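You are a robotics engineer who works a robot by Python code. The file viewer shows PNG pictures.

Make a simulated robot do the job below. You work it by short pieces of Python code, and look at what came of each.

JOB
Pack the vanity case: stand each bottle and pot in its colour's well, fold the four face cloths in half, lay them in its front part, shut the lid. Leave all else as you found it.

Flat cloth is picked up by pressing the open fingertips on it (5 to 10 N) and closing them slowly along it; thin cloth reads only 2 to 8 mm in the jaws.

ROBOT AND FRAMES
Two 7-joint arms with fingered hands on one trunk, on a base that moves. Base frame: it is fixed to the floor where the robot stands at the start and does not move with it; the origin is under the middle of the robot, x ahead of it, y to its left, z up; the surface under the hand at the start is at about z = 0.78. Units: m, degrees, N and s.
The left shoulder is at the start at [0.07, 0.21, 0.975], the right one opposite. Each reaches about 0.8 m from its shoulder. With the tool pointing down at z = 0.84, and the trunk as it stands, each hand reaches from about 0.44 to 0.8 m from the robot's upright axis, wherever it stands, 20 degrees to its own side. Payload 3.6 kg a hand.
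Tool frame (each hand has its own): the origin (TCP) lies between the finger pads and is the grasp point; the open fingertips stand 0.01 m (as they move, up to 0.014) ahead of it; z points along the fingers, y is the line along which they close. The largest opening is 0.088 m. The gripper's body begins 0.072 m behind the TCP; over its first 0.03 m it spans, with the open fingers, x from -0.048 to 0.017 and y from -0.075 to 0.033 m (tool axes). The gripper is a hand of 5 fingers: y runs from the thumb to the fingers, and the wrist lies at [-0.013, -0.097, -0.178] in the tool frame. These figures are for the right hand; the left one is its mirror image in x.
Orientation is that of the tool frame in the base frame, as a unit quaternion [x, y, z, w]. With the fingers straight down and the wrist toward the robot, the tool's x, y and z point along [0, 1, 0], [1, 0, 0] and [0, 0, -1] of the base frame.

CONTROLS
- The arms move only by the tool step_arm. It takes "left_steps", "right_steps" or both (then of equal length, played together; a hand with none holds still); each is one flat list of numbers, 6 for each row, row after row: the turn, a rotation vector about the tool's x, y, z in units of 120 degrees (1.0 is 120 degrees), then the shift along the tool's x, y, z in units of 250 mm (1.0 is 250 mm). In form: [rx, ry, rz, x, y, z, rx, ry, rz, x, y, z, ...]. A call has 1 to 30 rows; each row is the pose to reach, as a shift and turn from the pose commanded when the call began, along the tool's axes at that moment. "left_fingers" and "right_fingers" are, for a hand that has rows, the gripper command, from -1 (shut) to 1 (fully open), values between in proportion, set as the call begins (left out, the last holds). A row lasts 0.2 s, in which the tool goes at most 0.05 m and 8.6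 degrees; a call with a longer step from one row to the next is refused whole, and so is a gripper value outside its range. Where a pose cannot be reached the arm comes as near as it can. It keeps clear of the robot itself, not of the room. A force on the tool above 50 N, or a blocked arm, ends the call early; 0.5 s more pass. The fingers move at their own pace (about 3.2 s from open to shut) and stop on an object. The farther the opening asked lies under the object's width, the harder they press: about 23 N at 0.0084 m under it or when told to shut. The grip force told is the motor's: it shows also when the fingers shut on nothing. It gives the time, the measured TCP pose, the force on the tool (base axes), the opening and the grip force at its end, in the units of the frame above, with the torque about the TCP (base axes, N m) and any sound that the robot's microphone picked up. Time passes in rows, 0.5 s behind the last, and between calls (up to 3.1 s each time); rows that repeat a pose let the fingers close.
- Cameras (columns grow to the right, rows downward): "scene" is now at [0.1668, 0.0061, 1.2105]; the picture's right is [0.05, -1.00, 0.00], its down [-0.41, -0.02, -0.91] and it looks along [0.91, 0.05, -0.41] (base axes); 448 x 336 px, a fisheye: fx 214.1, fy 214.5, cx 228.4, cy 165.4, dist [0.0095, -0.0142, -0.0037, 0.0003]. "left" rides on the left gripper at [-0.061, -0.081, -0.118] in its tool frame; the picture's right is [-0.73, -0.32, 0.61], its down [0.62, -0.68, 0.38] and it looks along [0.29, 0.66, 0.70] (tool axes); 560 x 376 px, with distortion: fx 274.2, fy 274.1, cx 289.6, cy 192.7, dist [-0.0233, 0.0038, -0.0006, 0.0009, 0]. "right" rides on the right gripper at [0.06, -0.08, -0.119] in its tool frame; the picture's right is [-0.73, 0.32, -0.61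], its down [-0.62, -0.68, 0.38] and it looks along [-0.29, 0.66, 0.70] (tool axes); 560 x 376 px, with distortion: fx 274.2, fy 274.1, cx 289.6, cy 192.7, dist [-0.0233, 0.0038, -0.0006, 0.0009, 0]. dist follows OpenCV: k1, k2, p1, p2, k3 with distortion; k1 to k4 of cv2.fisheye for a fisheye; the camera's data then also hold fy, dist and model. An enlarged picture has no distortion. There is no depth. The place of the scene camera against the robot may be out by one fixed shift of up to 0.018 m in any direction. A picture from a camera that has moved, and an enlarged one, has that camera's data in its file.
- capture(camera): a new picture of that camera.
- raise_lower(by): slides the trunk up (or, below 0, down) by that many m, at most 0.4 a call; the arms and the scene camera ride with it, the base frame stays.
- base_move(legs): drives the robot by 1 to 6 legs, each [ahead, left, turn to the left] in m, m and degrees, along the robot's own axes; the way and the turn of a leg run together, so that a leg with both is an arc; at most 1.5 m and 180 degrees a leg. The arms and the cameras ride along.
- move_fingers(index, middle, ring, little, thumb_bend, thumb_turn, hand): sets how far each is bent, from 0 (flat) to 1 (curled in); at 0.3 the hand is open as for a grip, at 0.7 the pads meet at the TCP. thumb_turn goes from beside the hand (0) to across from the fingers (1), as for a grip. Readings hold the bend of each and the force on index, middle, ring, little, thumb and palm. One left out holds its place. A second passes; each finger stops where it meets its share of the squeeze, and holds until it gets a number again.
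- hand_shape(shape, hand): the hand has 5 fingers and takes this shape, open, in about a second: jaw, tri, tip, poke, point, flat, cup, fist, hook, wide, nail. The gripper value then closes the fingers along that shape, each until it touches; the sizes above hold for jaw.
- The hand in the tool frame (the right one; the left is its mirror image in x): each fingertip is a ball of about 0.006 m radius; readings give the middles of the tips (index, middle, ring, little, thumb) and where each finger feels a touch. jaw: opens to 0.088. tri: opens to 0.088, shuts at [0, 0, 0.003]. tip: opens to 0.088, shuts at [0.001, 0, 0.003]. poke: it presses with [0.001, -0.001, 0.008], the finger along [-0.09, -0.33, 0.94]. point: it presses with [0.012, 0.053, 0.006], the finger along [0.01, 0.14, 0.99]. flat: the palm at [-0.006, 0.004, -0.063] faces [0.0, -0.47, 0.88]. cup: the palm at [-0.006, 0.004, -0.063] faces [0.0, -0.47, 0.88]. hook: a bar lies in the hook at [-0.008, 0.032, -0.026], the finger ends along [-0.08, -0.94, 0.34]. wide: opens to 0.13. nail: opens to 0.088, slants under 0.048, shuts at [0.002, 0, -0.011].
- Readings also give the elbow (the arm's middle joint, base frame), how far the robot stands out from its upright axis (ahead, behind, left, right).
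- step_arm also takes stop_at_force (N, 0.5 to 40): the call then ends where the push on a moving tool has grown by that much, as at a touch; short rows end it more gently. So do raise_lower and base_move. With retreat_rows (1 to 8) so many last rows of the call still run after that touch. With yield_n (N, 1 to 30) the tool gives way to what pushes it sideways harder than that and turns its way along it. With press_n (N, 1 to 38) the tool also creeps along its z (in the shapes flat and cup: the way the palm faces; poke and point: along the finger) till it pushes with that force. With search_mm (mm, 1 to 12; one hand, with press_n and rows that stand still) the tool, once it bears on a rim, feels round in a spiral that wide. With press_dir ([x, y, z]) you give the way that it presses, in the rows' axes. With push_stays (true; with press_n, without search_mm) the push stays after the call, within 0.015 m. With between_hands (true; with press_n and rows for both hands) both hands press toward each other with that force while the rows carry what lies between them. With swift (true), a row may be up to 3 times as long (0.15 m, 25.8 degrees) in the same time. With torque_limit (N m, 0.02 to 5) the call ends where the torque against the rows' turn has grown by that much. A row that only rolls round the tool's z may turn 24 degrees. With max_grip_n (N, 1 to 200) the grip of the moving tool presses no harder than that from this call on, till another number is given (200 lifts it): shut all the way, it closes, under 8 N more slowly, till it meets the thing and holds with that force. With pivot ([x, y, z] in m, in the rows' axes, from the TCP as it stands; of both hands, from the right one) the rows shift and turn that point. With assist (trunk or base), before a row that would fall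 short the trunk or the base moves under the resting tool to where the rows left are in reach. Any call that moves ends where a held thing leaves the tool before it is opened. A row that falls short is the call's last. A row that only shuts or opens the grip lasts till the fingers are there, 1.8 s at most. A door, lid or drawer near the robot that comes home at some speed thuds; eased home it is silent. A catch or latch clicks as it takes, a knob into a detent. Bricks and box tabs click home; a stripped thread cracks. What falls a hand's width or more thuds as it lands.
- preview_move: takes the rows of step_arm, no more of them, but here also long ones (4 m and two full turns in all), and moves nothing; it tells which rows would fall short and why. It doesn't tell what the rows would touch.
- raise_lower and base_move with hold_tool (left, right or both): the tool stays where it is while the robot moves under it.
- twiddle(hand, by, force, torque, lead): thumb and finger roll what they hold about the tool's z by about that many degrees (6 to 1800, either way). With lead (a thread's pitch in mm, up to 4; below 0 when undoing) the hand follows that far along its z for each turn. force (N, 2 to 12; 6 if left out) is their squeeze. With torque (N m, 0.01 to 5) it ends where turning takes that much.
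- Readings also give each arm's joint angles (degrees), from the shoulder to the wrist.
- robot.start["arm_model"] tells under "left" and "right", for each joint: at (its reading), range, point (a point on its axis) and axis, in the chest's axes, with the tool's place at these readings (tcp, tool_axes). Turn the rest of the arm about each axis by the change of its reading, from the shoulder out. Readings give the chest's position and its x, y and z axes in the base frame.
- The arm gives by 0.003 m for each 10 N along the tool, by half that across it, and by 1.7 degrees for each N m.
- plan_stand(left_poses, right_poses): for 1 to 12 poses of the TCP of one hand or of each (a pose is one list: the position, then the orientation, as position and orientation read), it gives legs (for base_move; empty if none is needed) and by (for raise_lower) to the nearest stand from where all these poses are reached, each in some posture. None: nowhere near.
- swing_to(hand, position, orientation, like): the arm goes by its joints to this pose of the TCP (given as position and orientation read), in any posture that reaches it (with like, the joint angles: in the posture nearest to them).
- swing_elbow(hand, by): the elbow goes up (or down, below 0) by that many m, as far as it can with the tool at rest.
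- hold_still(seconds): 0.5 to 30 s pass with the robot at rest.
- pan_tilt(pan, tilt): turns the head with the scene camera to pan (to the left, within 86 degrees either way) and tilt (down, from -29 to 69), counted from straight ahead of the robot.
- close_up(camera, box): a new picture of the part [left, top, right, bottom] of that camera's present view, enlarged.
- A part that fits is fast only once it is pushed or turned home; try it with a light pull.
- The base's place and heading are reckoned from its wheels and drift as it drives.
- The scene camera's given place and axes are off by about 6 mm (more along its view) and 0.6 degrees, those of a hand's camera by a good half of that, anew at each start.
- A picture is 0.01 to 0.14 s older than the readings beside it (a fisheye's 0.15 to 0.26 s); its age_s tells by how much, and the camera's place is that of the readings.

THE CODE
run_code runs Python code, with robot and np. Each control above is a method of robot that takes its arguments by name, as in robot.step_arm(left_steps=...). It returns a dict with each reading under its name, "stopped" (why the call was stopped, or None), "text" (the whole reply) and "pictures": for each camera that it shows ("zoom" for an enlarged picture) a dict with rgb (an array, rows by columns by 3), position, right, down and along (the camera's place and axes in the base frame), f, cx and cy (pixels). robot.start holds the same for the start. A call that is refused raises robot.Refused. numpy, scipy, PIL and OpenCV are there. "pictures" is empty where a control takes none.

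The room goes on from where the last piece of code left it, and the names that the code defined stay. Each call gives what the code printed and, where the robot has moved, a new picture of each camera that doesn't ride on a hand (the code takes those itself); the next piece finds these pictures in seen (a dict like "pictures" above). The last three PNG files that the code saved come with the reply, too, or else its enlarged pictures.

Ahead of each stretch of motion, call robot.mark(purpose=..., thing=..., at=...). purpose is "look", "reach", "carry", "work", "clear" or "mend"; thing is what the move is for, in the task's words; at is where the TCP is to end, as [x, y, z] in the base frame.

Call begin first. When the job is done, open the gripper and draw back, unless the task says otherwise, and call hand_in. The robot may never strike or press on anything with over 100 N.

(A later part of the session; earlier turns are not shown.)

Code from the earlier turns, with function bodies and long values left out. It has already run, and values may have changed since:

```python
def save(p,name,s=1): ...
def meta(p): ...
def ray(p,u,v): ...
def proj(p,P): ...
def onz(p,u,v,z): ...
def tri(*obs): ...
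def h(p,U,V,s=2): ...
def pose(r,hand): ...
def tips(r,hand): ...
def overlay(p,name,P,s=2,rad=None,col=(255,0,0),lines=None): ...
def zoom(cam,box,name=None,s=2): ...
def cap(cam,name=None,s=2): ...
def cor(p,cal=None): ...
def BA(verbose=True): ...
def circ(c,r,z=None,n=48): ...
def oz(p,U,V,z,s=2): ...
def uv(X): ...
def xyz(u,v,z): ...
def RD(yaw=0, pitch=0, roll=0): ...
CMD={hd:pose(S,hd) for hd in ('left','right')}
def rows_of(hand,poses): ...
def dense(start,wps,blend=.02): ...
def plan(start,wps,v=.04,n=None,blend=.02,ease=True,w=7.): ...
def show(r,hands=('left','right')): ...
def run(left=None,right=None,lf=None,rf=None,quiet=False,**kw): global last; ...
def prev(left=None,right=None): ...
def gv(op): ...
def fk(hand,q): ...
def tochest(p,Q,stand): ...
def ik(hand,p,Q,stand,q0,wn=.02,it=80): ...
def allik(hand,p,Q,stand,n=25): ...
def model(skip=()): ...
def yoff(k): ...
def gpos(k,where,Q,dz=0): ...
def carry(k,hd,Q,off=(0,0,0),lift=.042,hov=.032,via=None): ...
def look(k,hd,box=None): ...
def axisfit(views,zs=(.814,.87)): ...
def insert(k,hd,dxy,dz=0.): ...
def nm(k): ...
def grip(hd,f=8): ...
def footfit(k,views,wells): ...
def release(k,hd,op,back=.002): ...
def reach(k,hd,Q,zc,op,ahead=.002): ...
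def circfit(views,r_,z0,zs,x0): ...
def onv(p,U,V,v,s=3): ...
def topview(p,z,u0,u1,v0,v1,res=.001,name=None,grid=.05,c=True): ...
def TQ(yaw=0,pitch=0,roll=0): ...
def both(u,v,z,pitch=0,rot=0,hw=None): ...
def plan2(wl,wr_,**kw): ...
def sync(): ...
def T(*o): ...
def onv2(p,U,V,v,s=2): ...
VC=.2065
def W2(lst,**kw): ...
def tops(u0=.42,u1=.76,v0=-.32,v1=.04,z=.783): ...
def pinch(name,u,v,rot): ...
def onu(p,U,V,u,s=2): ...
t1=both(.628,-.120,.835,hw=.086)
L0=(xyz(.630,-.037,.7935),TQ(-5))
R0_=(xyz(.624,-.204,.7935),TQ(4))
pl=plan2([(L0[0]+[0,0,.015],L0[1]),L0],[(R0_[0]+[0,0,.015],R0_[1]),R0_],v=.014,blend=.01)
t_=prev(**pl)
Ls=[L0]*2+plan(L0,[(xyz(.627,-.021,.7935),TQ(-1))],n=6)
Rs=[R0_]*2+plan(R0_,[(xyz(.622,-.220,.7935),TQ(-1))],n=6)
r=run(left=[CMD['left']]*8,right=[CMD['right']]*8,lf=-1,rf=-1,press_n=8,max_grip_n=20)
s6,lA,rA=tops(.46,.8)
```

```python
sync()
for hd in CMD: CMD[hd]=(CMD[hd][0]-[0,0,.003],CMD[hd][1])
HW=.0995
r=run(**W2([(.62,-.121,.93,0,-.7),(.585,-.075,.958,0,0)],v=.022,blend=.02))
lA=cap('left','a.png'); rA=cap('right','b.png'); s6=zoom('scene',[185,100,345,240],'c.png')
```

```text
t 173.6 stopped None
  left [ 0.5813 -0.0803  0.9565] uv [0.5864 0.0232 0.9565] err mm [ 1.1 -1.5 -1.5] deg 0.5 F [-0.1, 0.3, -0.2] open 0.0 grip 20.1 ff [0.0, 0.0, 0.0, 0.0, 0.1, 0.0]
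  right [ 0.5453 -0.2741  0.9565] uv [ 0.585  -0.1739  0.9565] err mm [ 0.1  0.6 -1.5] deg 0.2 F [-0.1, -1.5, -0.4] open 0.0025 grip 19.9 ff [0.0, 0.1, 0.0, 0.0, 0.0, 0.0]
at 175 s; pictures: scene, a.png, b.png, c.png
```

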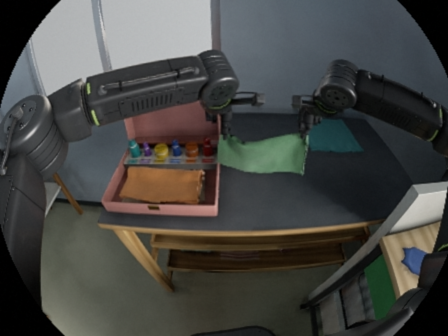

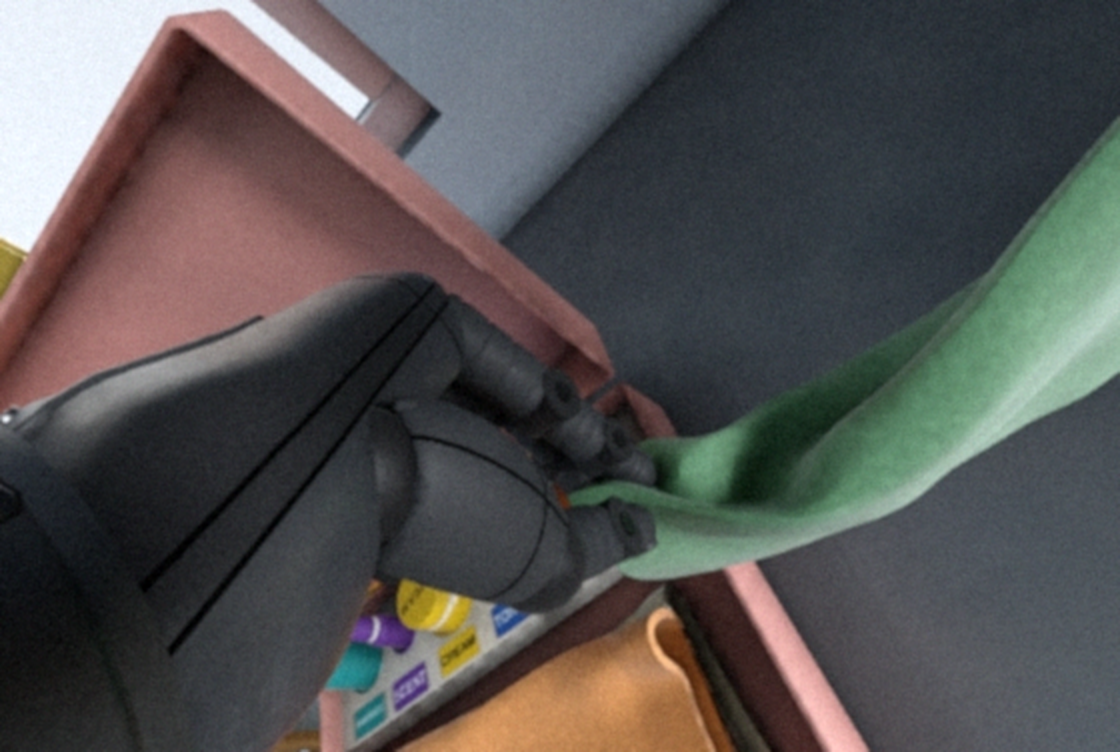

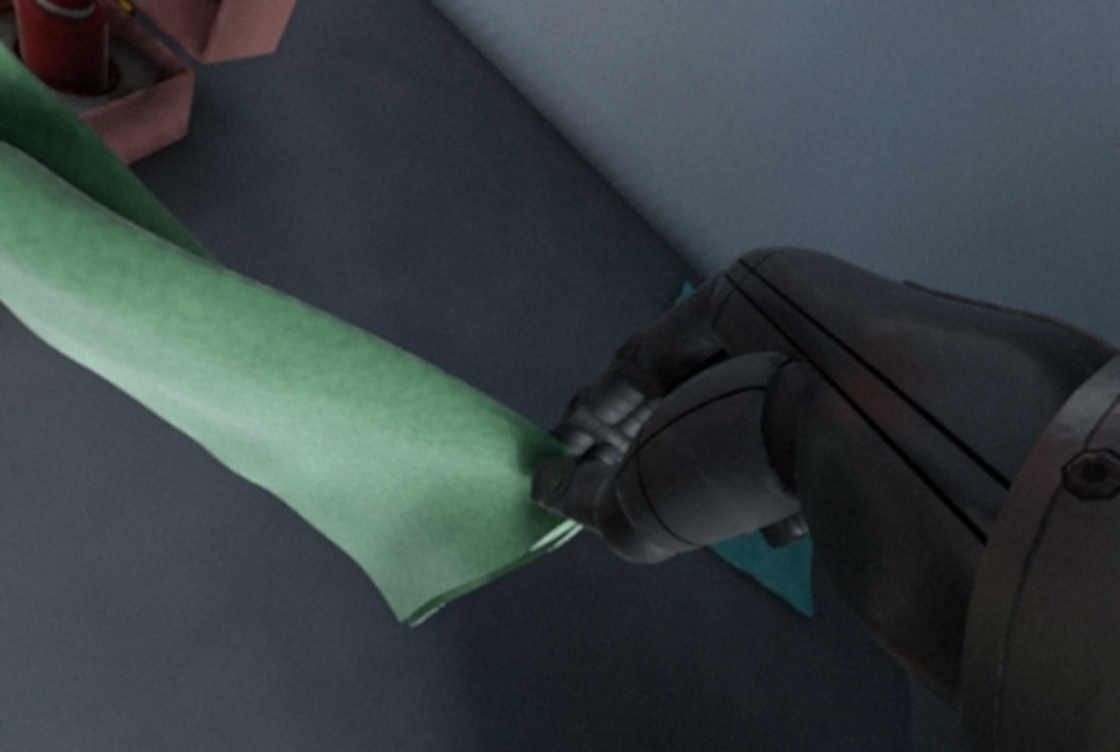

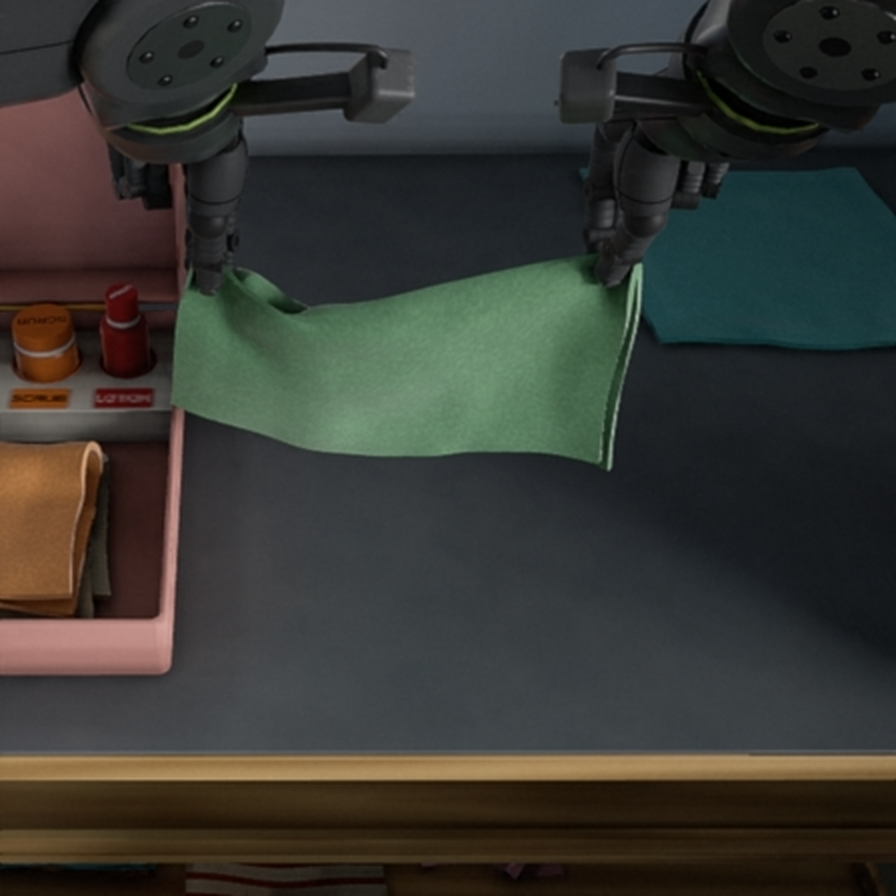

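```python
robot.mark(purpose='carry',thing='green face cloth',at=[float(x) for x in xyz(.603,VC-.1035,.833)])
pl=W2([(.55,-.02,.965,0,0,.102),(.47,.16,.955,0,0,.1035),(.448,VC,.93,0,0,.1035),(.448,VC,.90,0,0,.1035)],v=.028,blend=.03)
HW=.1035
t_=prev(**pl); assert 'every row' in t_, t_
r=run(**pl)
lA=cap('left','a.png'); rA=cap('right','b.png'); s6=zoom('scene',[85,130,235,260],'c.png')
```

```text
t 178.8 stopped None
  left [0.4975 0.2257 0.9014] uv [0.45   0.3097 0.9014] err mm [ 2.  -0.7  1.4] deg 0.5 F [-0.2, 0.6, 0.2] open 0.0 grip 20.2 ff [0.0, 0.1, 0.0, 0.1, 0.0, 0.1]
  right [0.4598 0.0241 0.8985] uv [0.4484 0.1046 0.8985] err mm [ 0.7  1.5 -1.5] deg 0.2 F [0.3, -0.6, -0.4] open 0.0025 grip 20.4 ff [0.0, 0.0, 0.1, 0.1, 0.0, 0.1]
at 179 s; pictures: scene, a.png, b.png, c.png
```

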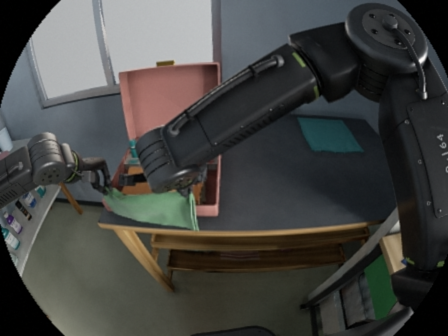

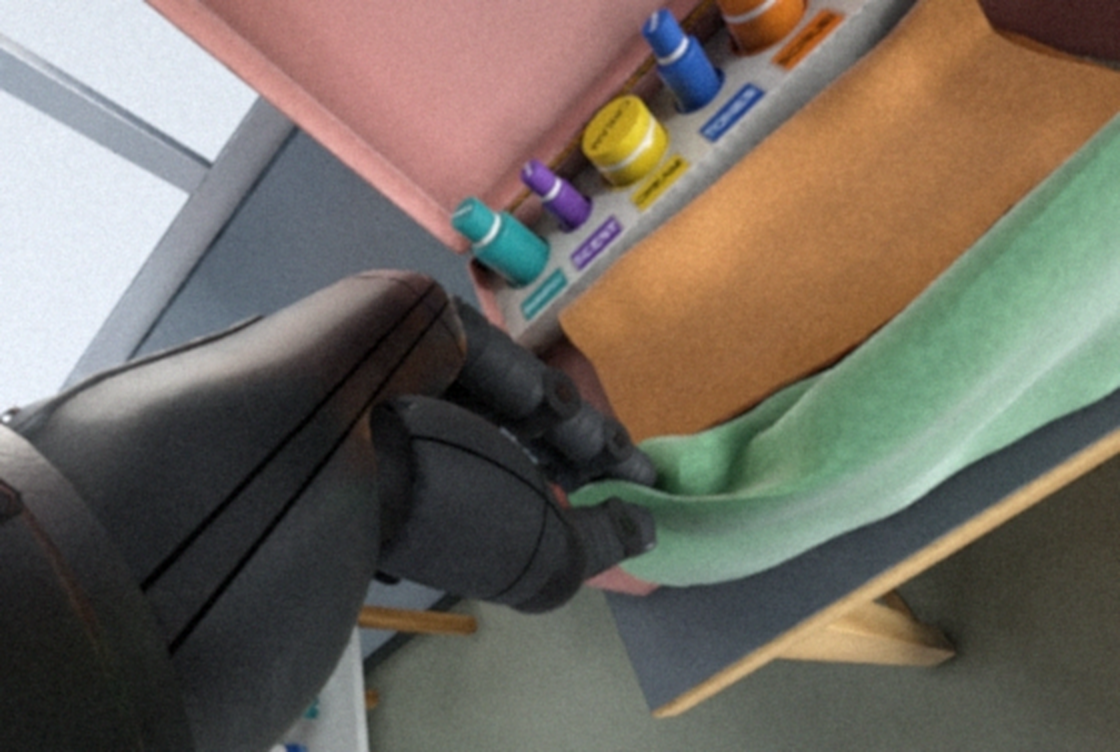

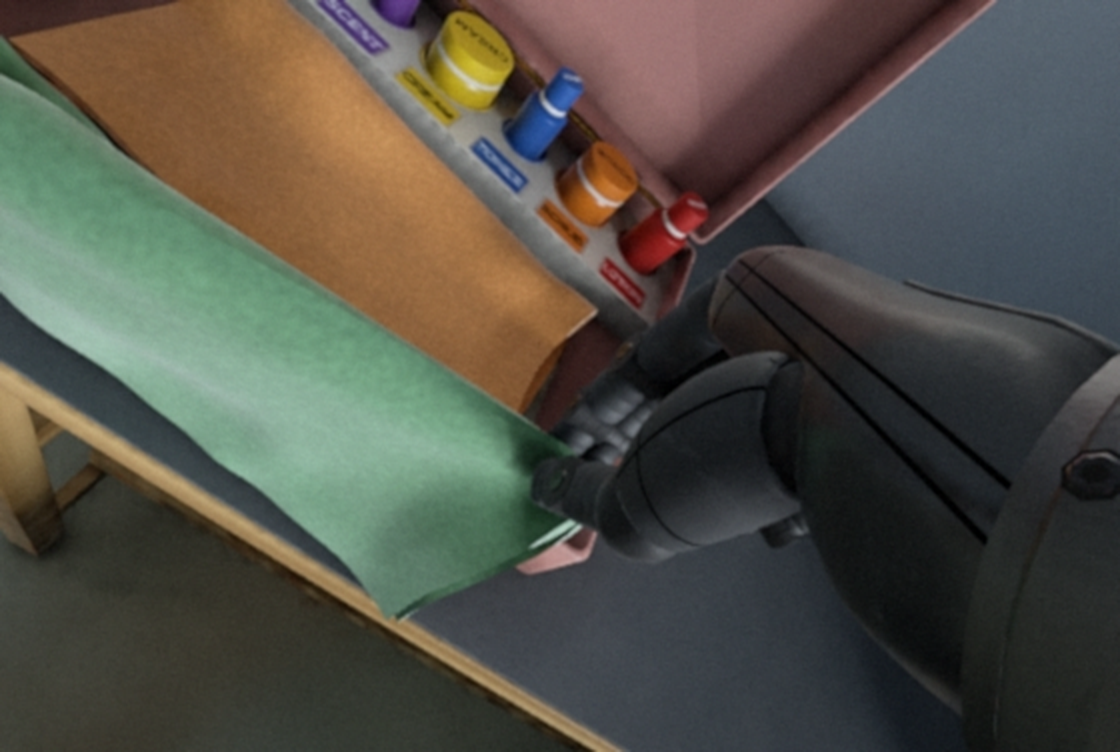

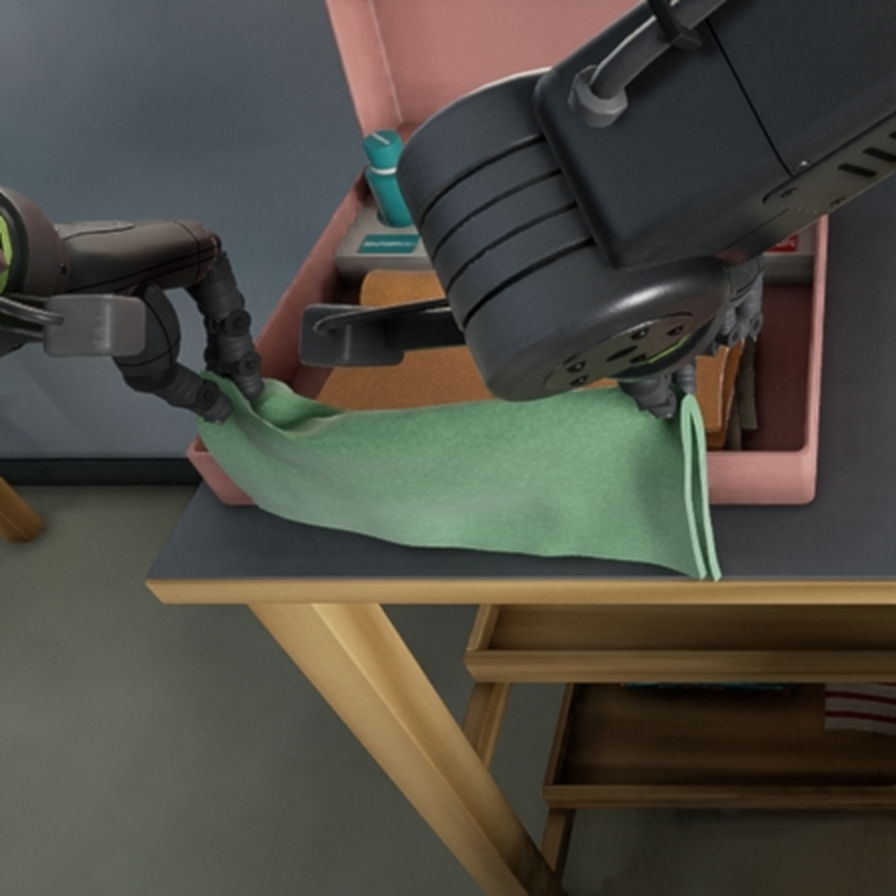

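```python
a1=zoom('scene',[108,180,163,232],'a.png'); a2=zoom('left',[270,160,470,320],'b.png'); a3=zoom('right',[0,0,120,130],'c.png')
print(T((s6,703,579),(rA,392,616)),T((s6,719,581),(rA,402,620)))
```

```text
(array([0.4198, 0.098 , 0.7879]), [1.6, 1.6]) (array([0.4226, 0.0912, 0.7806]), [1.2, 1.2])
at 179 s; pictures: a.png, b.png, c.png
```

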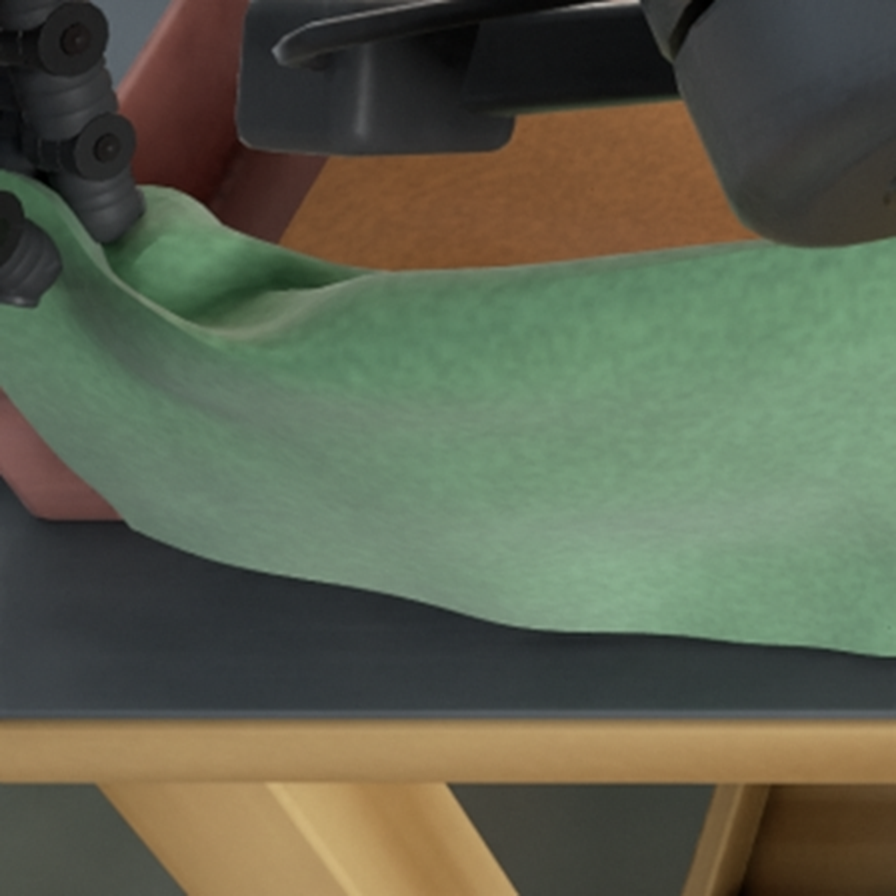

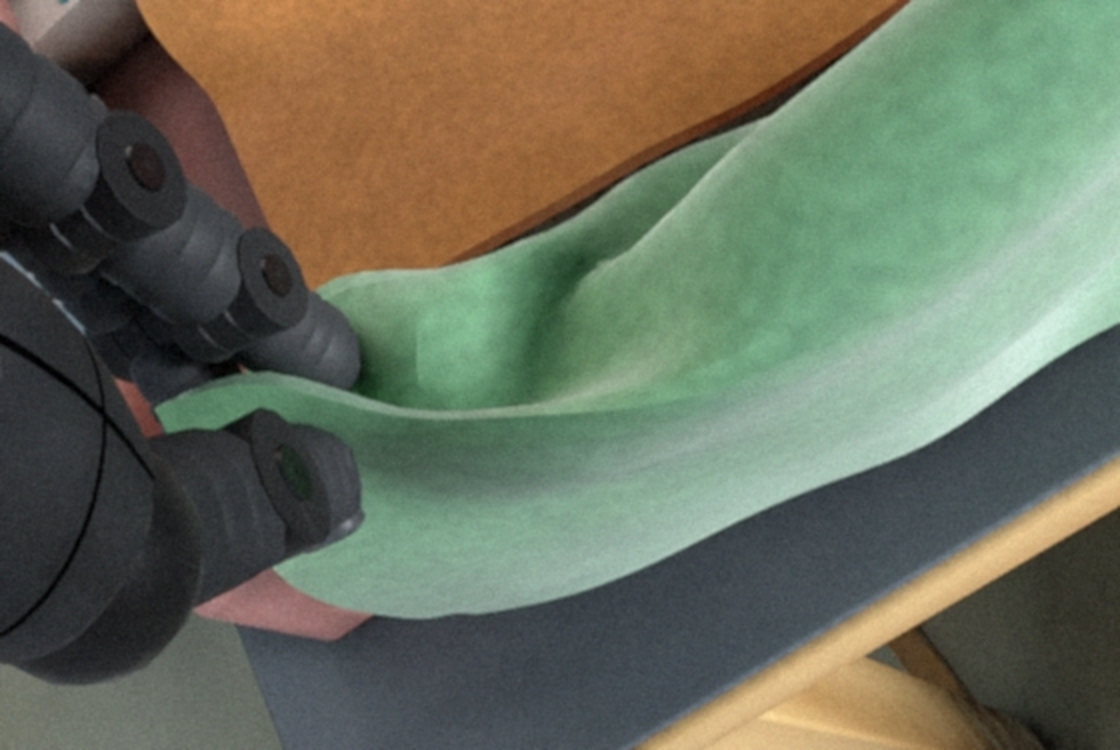

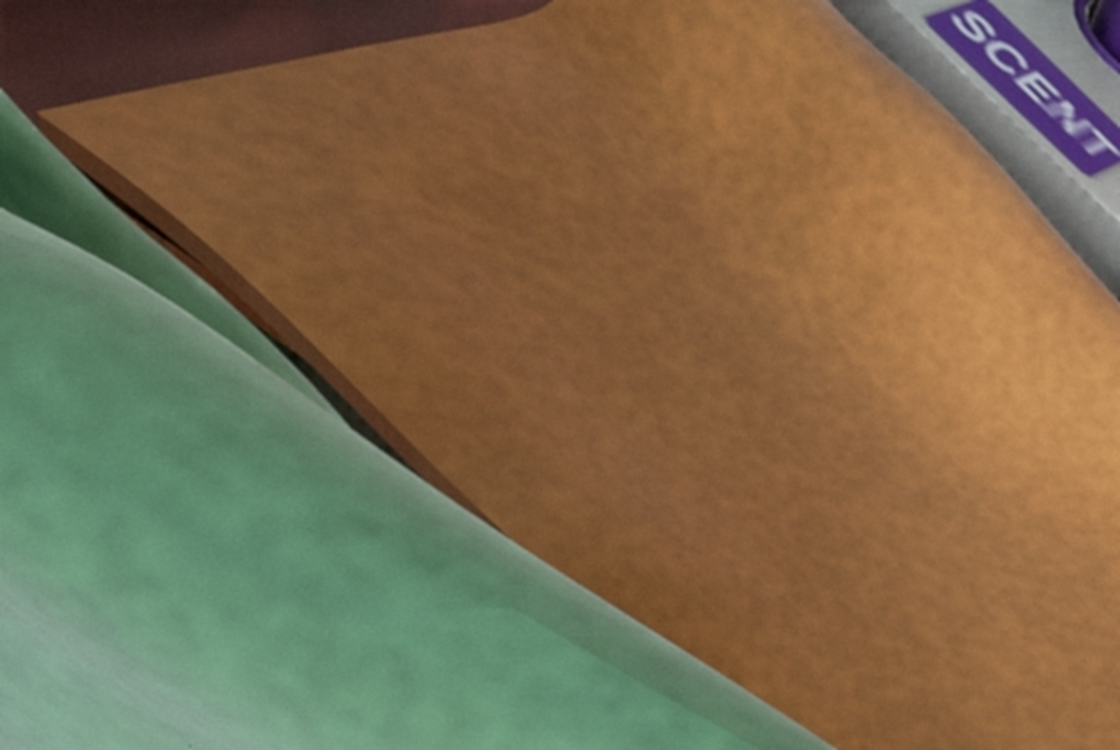

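```python
pl=W2([(.468,VC,.888),(.51,VC,.876),(.57,VC,.858),(.604,VC,.834)],v=.014,blend=.02)
r=run(**pl)
lA=cap('left','a.png'); rA=cap('right','b.png'); s6=zoom('scene',[95,125,235,235],'c.png')
```

```text
t 182.3 stopped None
  left [0.6505 0.1983 0.8338] uv [0.6055 0.3096 0.8338] err mm [ 1.4 -0.6 -0.2] deg 0.5 F [-0.6, 0.3, 0.7] open 0.0 grip 19.8 ff [0.1, 0.1, 0.0, 0.0, 0.1, 0.1]
  right [ 0.6127 -0.0042  0.832 ] uv [0.6039 0.1037 0.832 ] err mm [-0.   0.7 -2. ] deg 0.4 F [0.1, 0.3, 0.3] open 0.0025 grip 19.7 ff [0.1, 0.1, 0.0, 0.0, 0.0, 0.0]
at 182 s; pictures: scene, a.png, b.png, c.png
```

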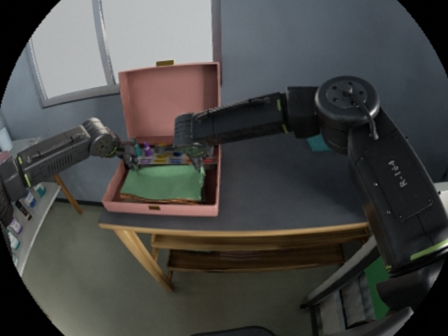

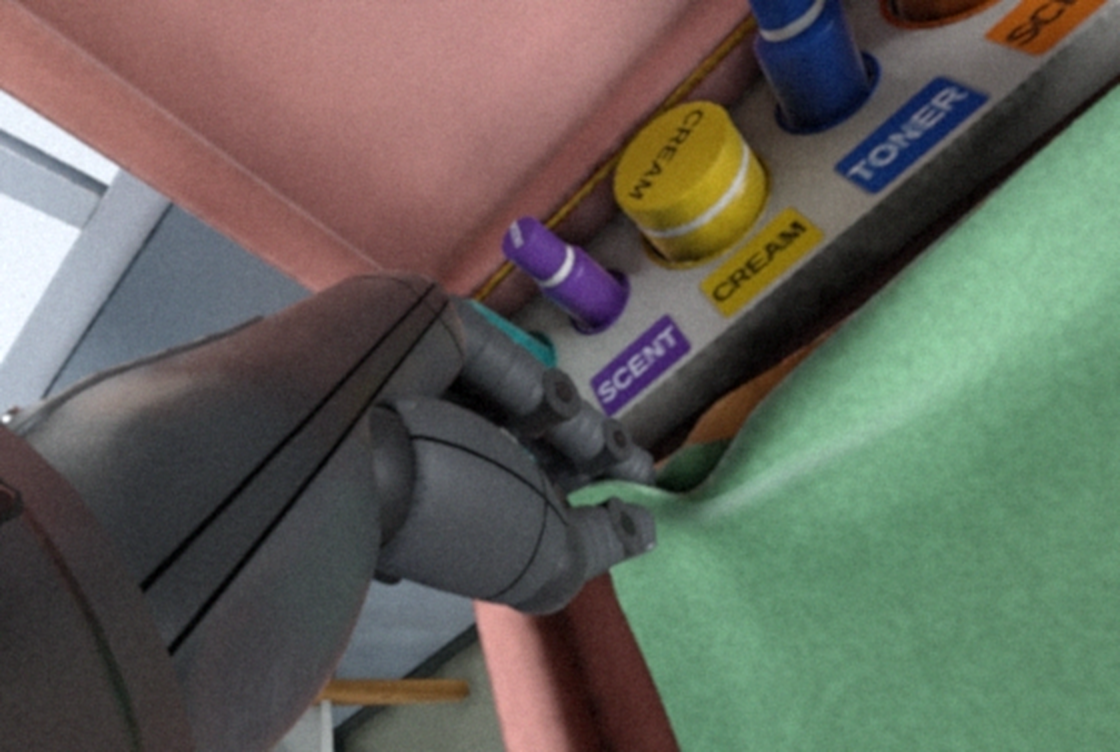

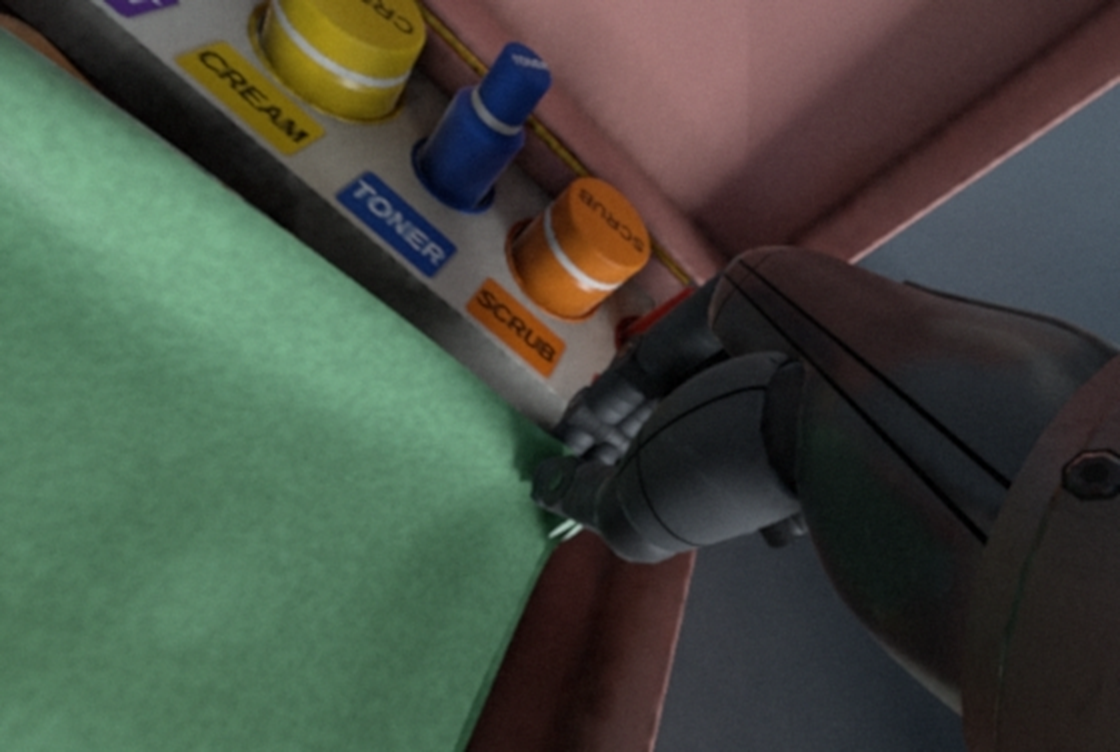

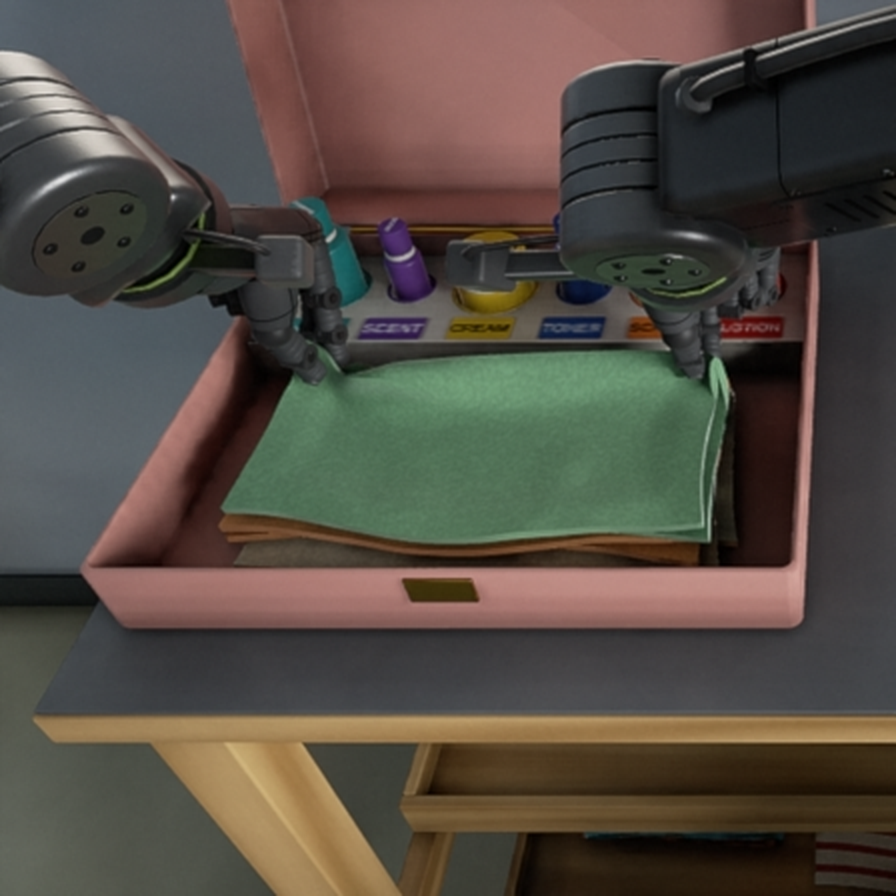

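```python
a1=zoom('scene',[112,165,162,215],'a.png'); a2=zoom('scene',[150,165,215,215],'b.png'); a3=zoom('left',[270,200,560,376],'c.png')
```

```text
at 182 s; pictures: a.png, b.png, c.png
```

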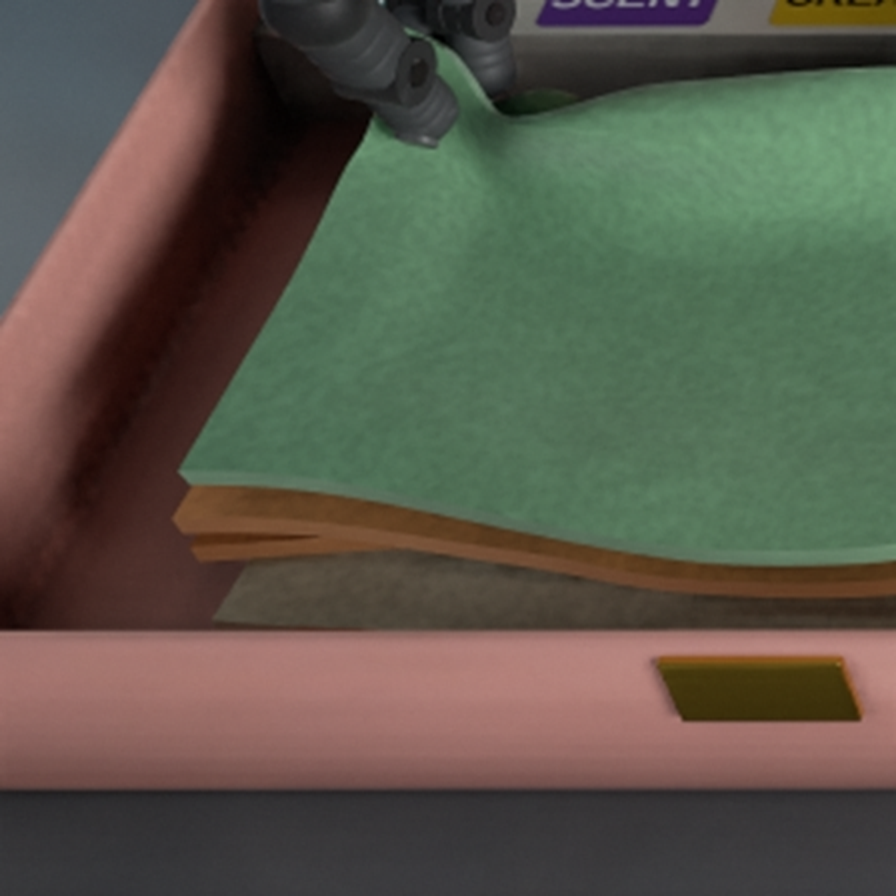

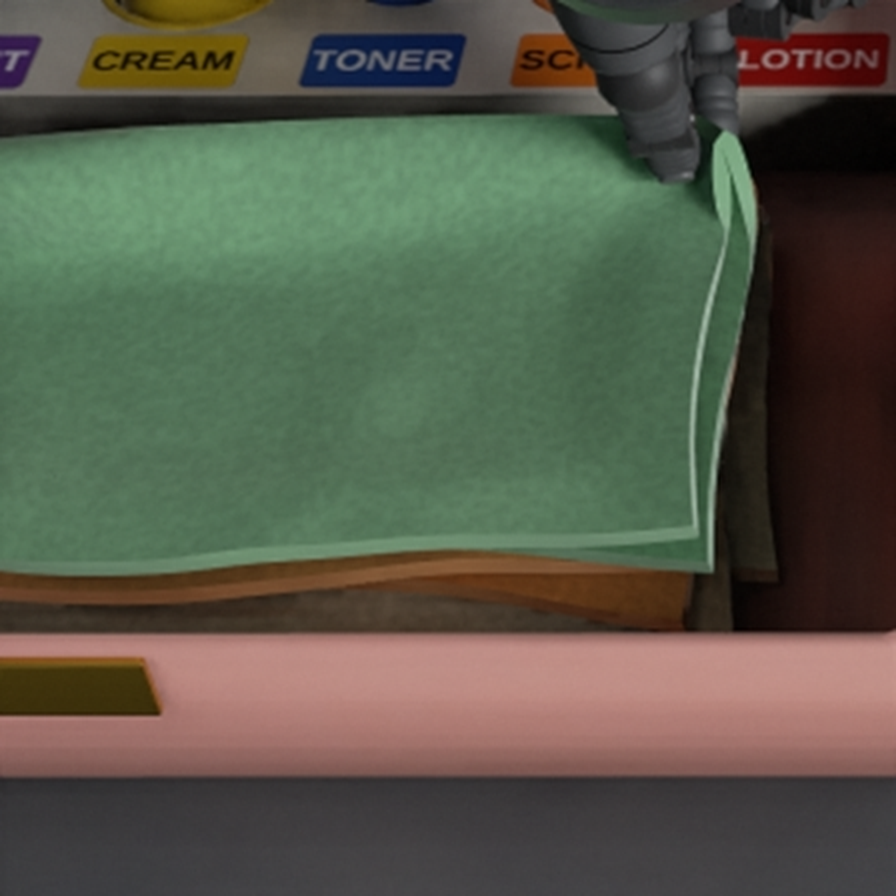

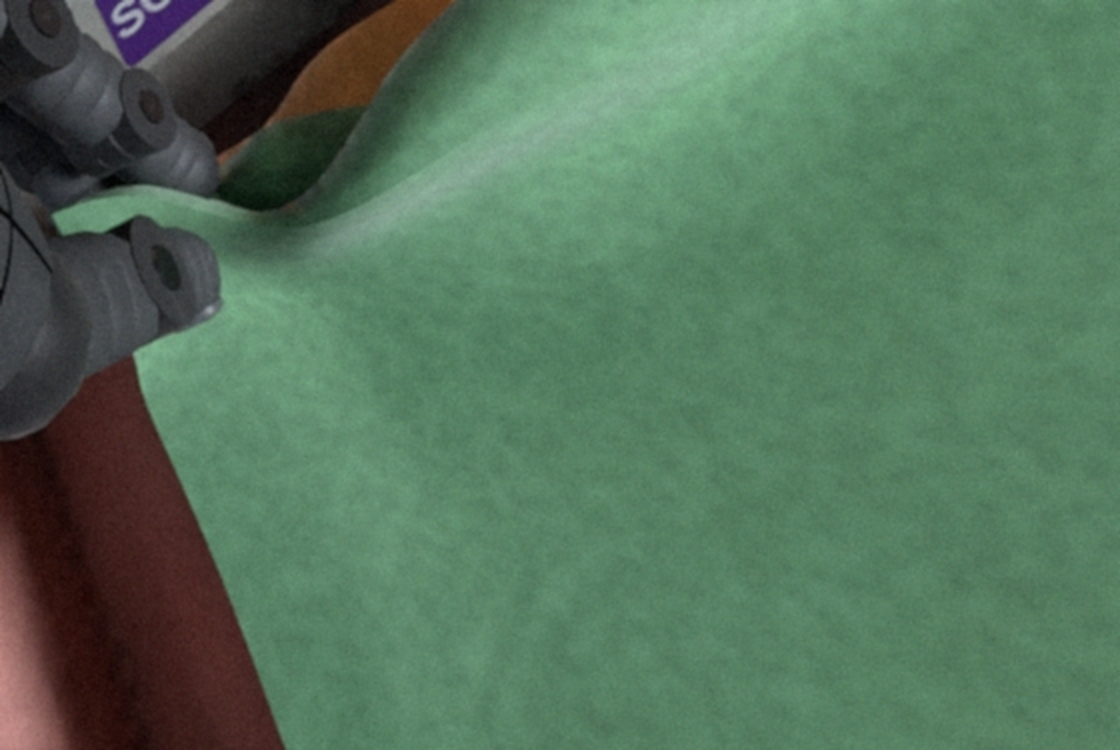

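```python
robot.mark(purpose='clear',thing='green face cloth',at=[float(x) for x in xyz(.59,VC-HW,.91)])
s_=[both(u_,VC,z_) for u_,z_ in ((.604,.834),(.605,.835),(.607,.837),(.61,.84),(.612,.846),(.612,.858),(.608,.876),(.598,.897),(.585,.91))]
r=run(left=[x['left'] for x in s_],right=[x['right'] for x in s_],lf=gv(.045),rf=gv(.045))
lA=cap('left','a.png'); rA=cap('right','b.png'); s6=zoom('scene',[105,145,220,225],'c.png')
```

```text
t 185.6 stopped None
  left [0.6324 0.201  0.9102] uv [0.5872 0.3091 0.9102] err mm [ 2.  -1.3  0.2] deg 0.5 F [-0.1, 0.3, -0.2] open 0.0455 grip 0.1 ff [0.0, 0.0, 0.0, 0.0, 0.0, 0.1]
  right [ 0.5949 -0.0007  0.908 ] uv [0.5857 0.104  0.908 ] err mm [ 0.9  0.8 -2. ] deg 0.3 F [0.0, -0.5, -0.4] open 0.045 grip 0.0 ff [0.1, 0.1, 0.0, 0.0, 0.1, 0.0]
at 186 s; pictures: scene, a.png, b.png, c.png
```

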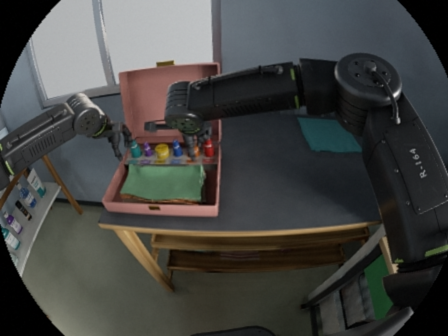

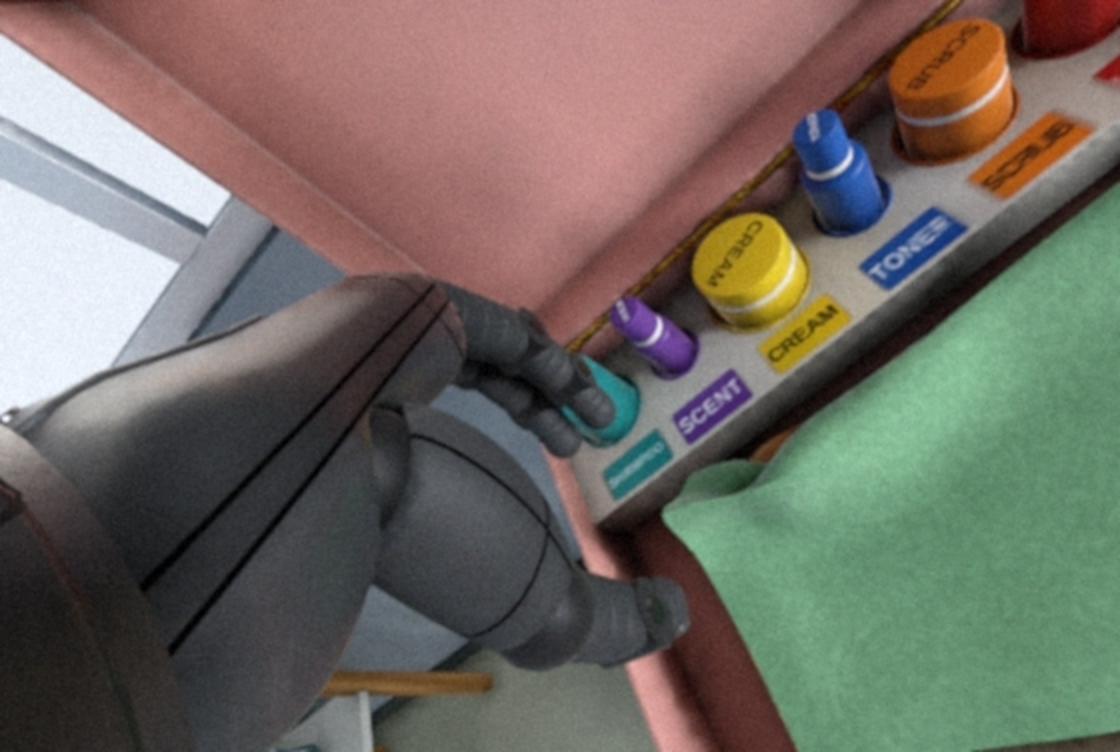

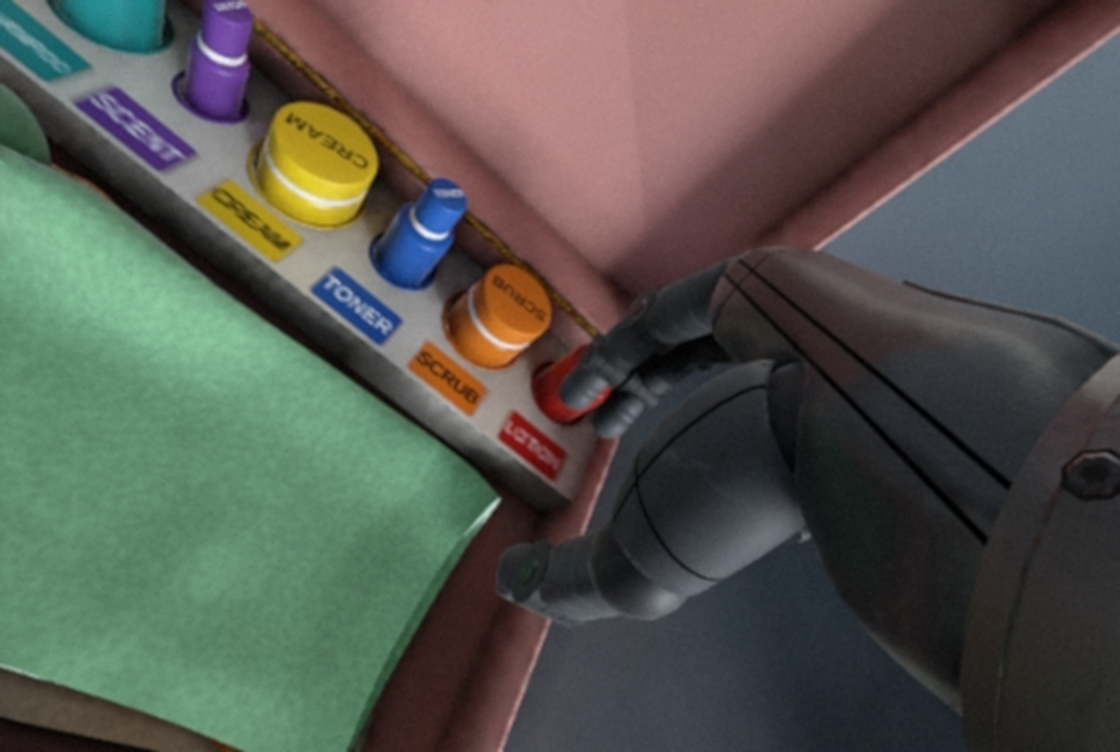

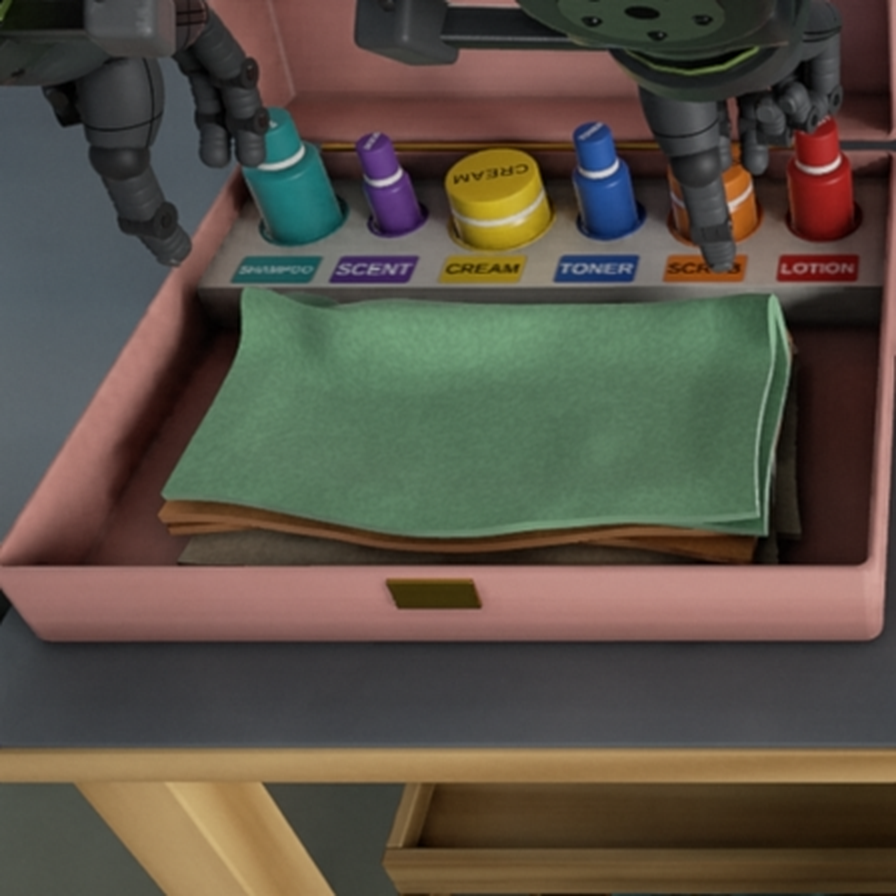

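```python
print('foldL',T((s6,246,289),(lA,663,513)),'foldR',T((s6,774,295),(rA,500,499)))
print('bulge',T((lA,735,461),(rA,30,115)),T((lA,735,461),(s6,315,295)))
print('top FL',uv(oz(s6,165,495,.808)),'top FR',uv(oz(s6,757,512,.808)),'bot FR',uv(oz(s6,768,530,.804)),'mid',uv(oz(s6,440,533,.808)))
a1=zoom('left',[310,200,430,300],'a.png'); a2=zoom('scene',[122,160,158,200],'b.png'); a3=zoom('right',[0,20,80,120],'c.png')
```

```text
foldL (array([0.6132, 0.3254, 0.8346]), [0.5, 0.5]) foldR (array([0.6054, 0.0934, 0.8373]), [0.4, 0.4])
bulge (array([0.6116, 0.2883, 0.8398]), [1.0, 1.0]) (array([0.6104, 0.2914, 0.8355]), [3.2, 3.2])
top FL [0.5189 0.3325 0.808 ] top FR [0.5095 0.094  0.808 ] bot FR [0.5036 0.0895 0.804 ] mid [0.4994 0.2169 0.808 ]
at 186 s; pictures: a.png, b.png, c.png
```

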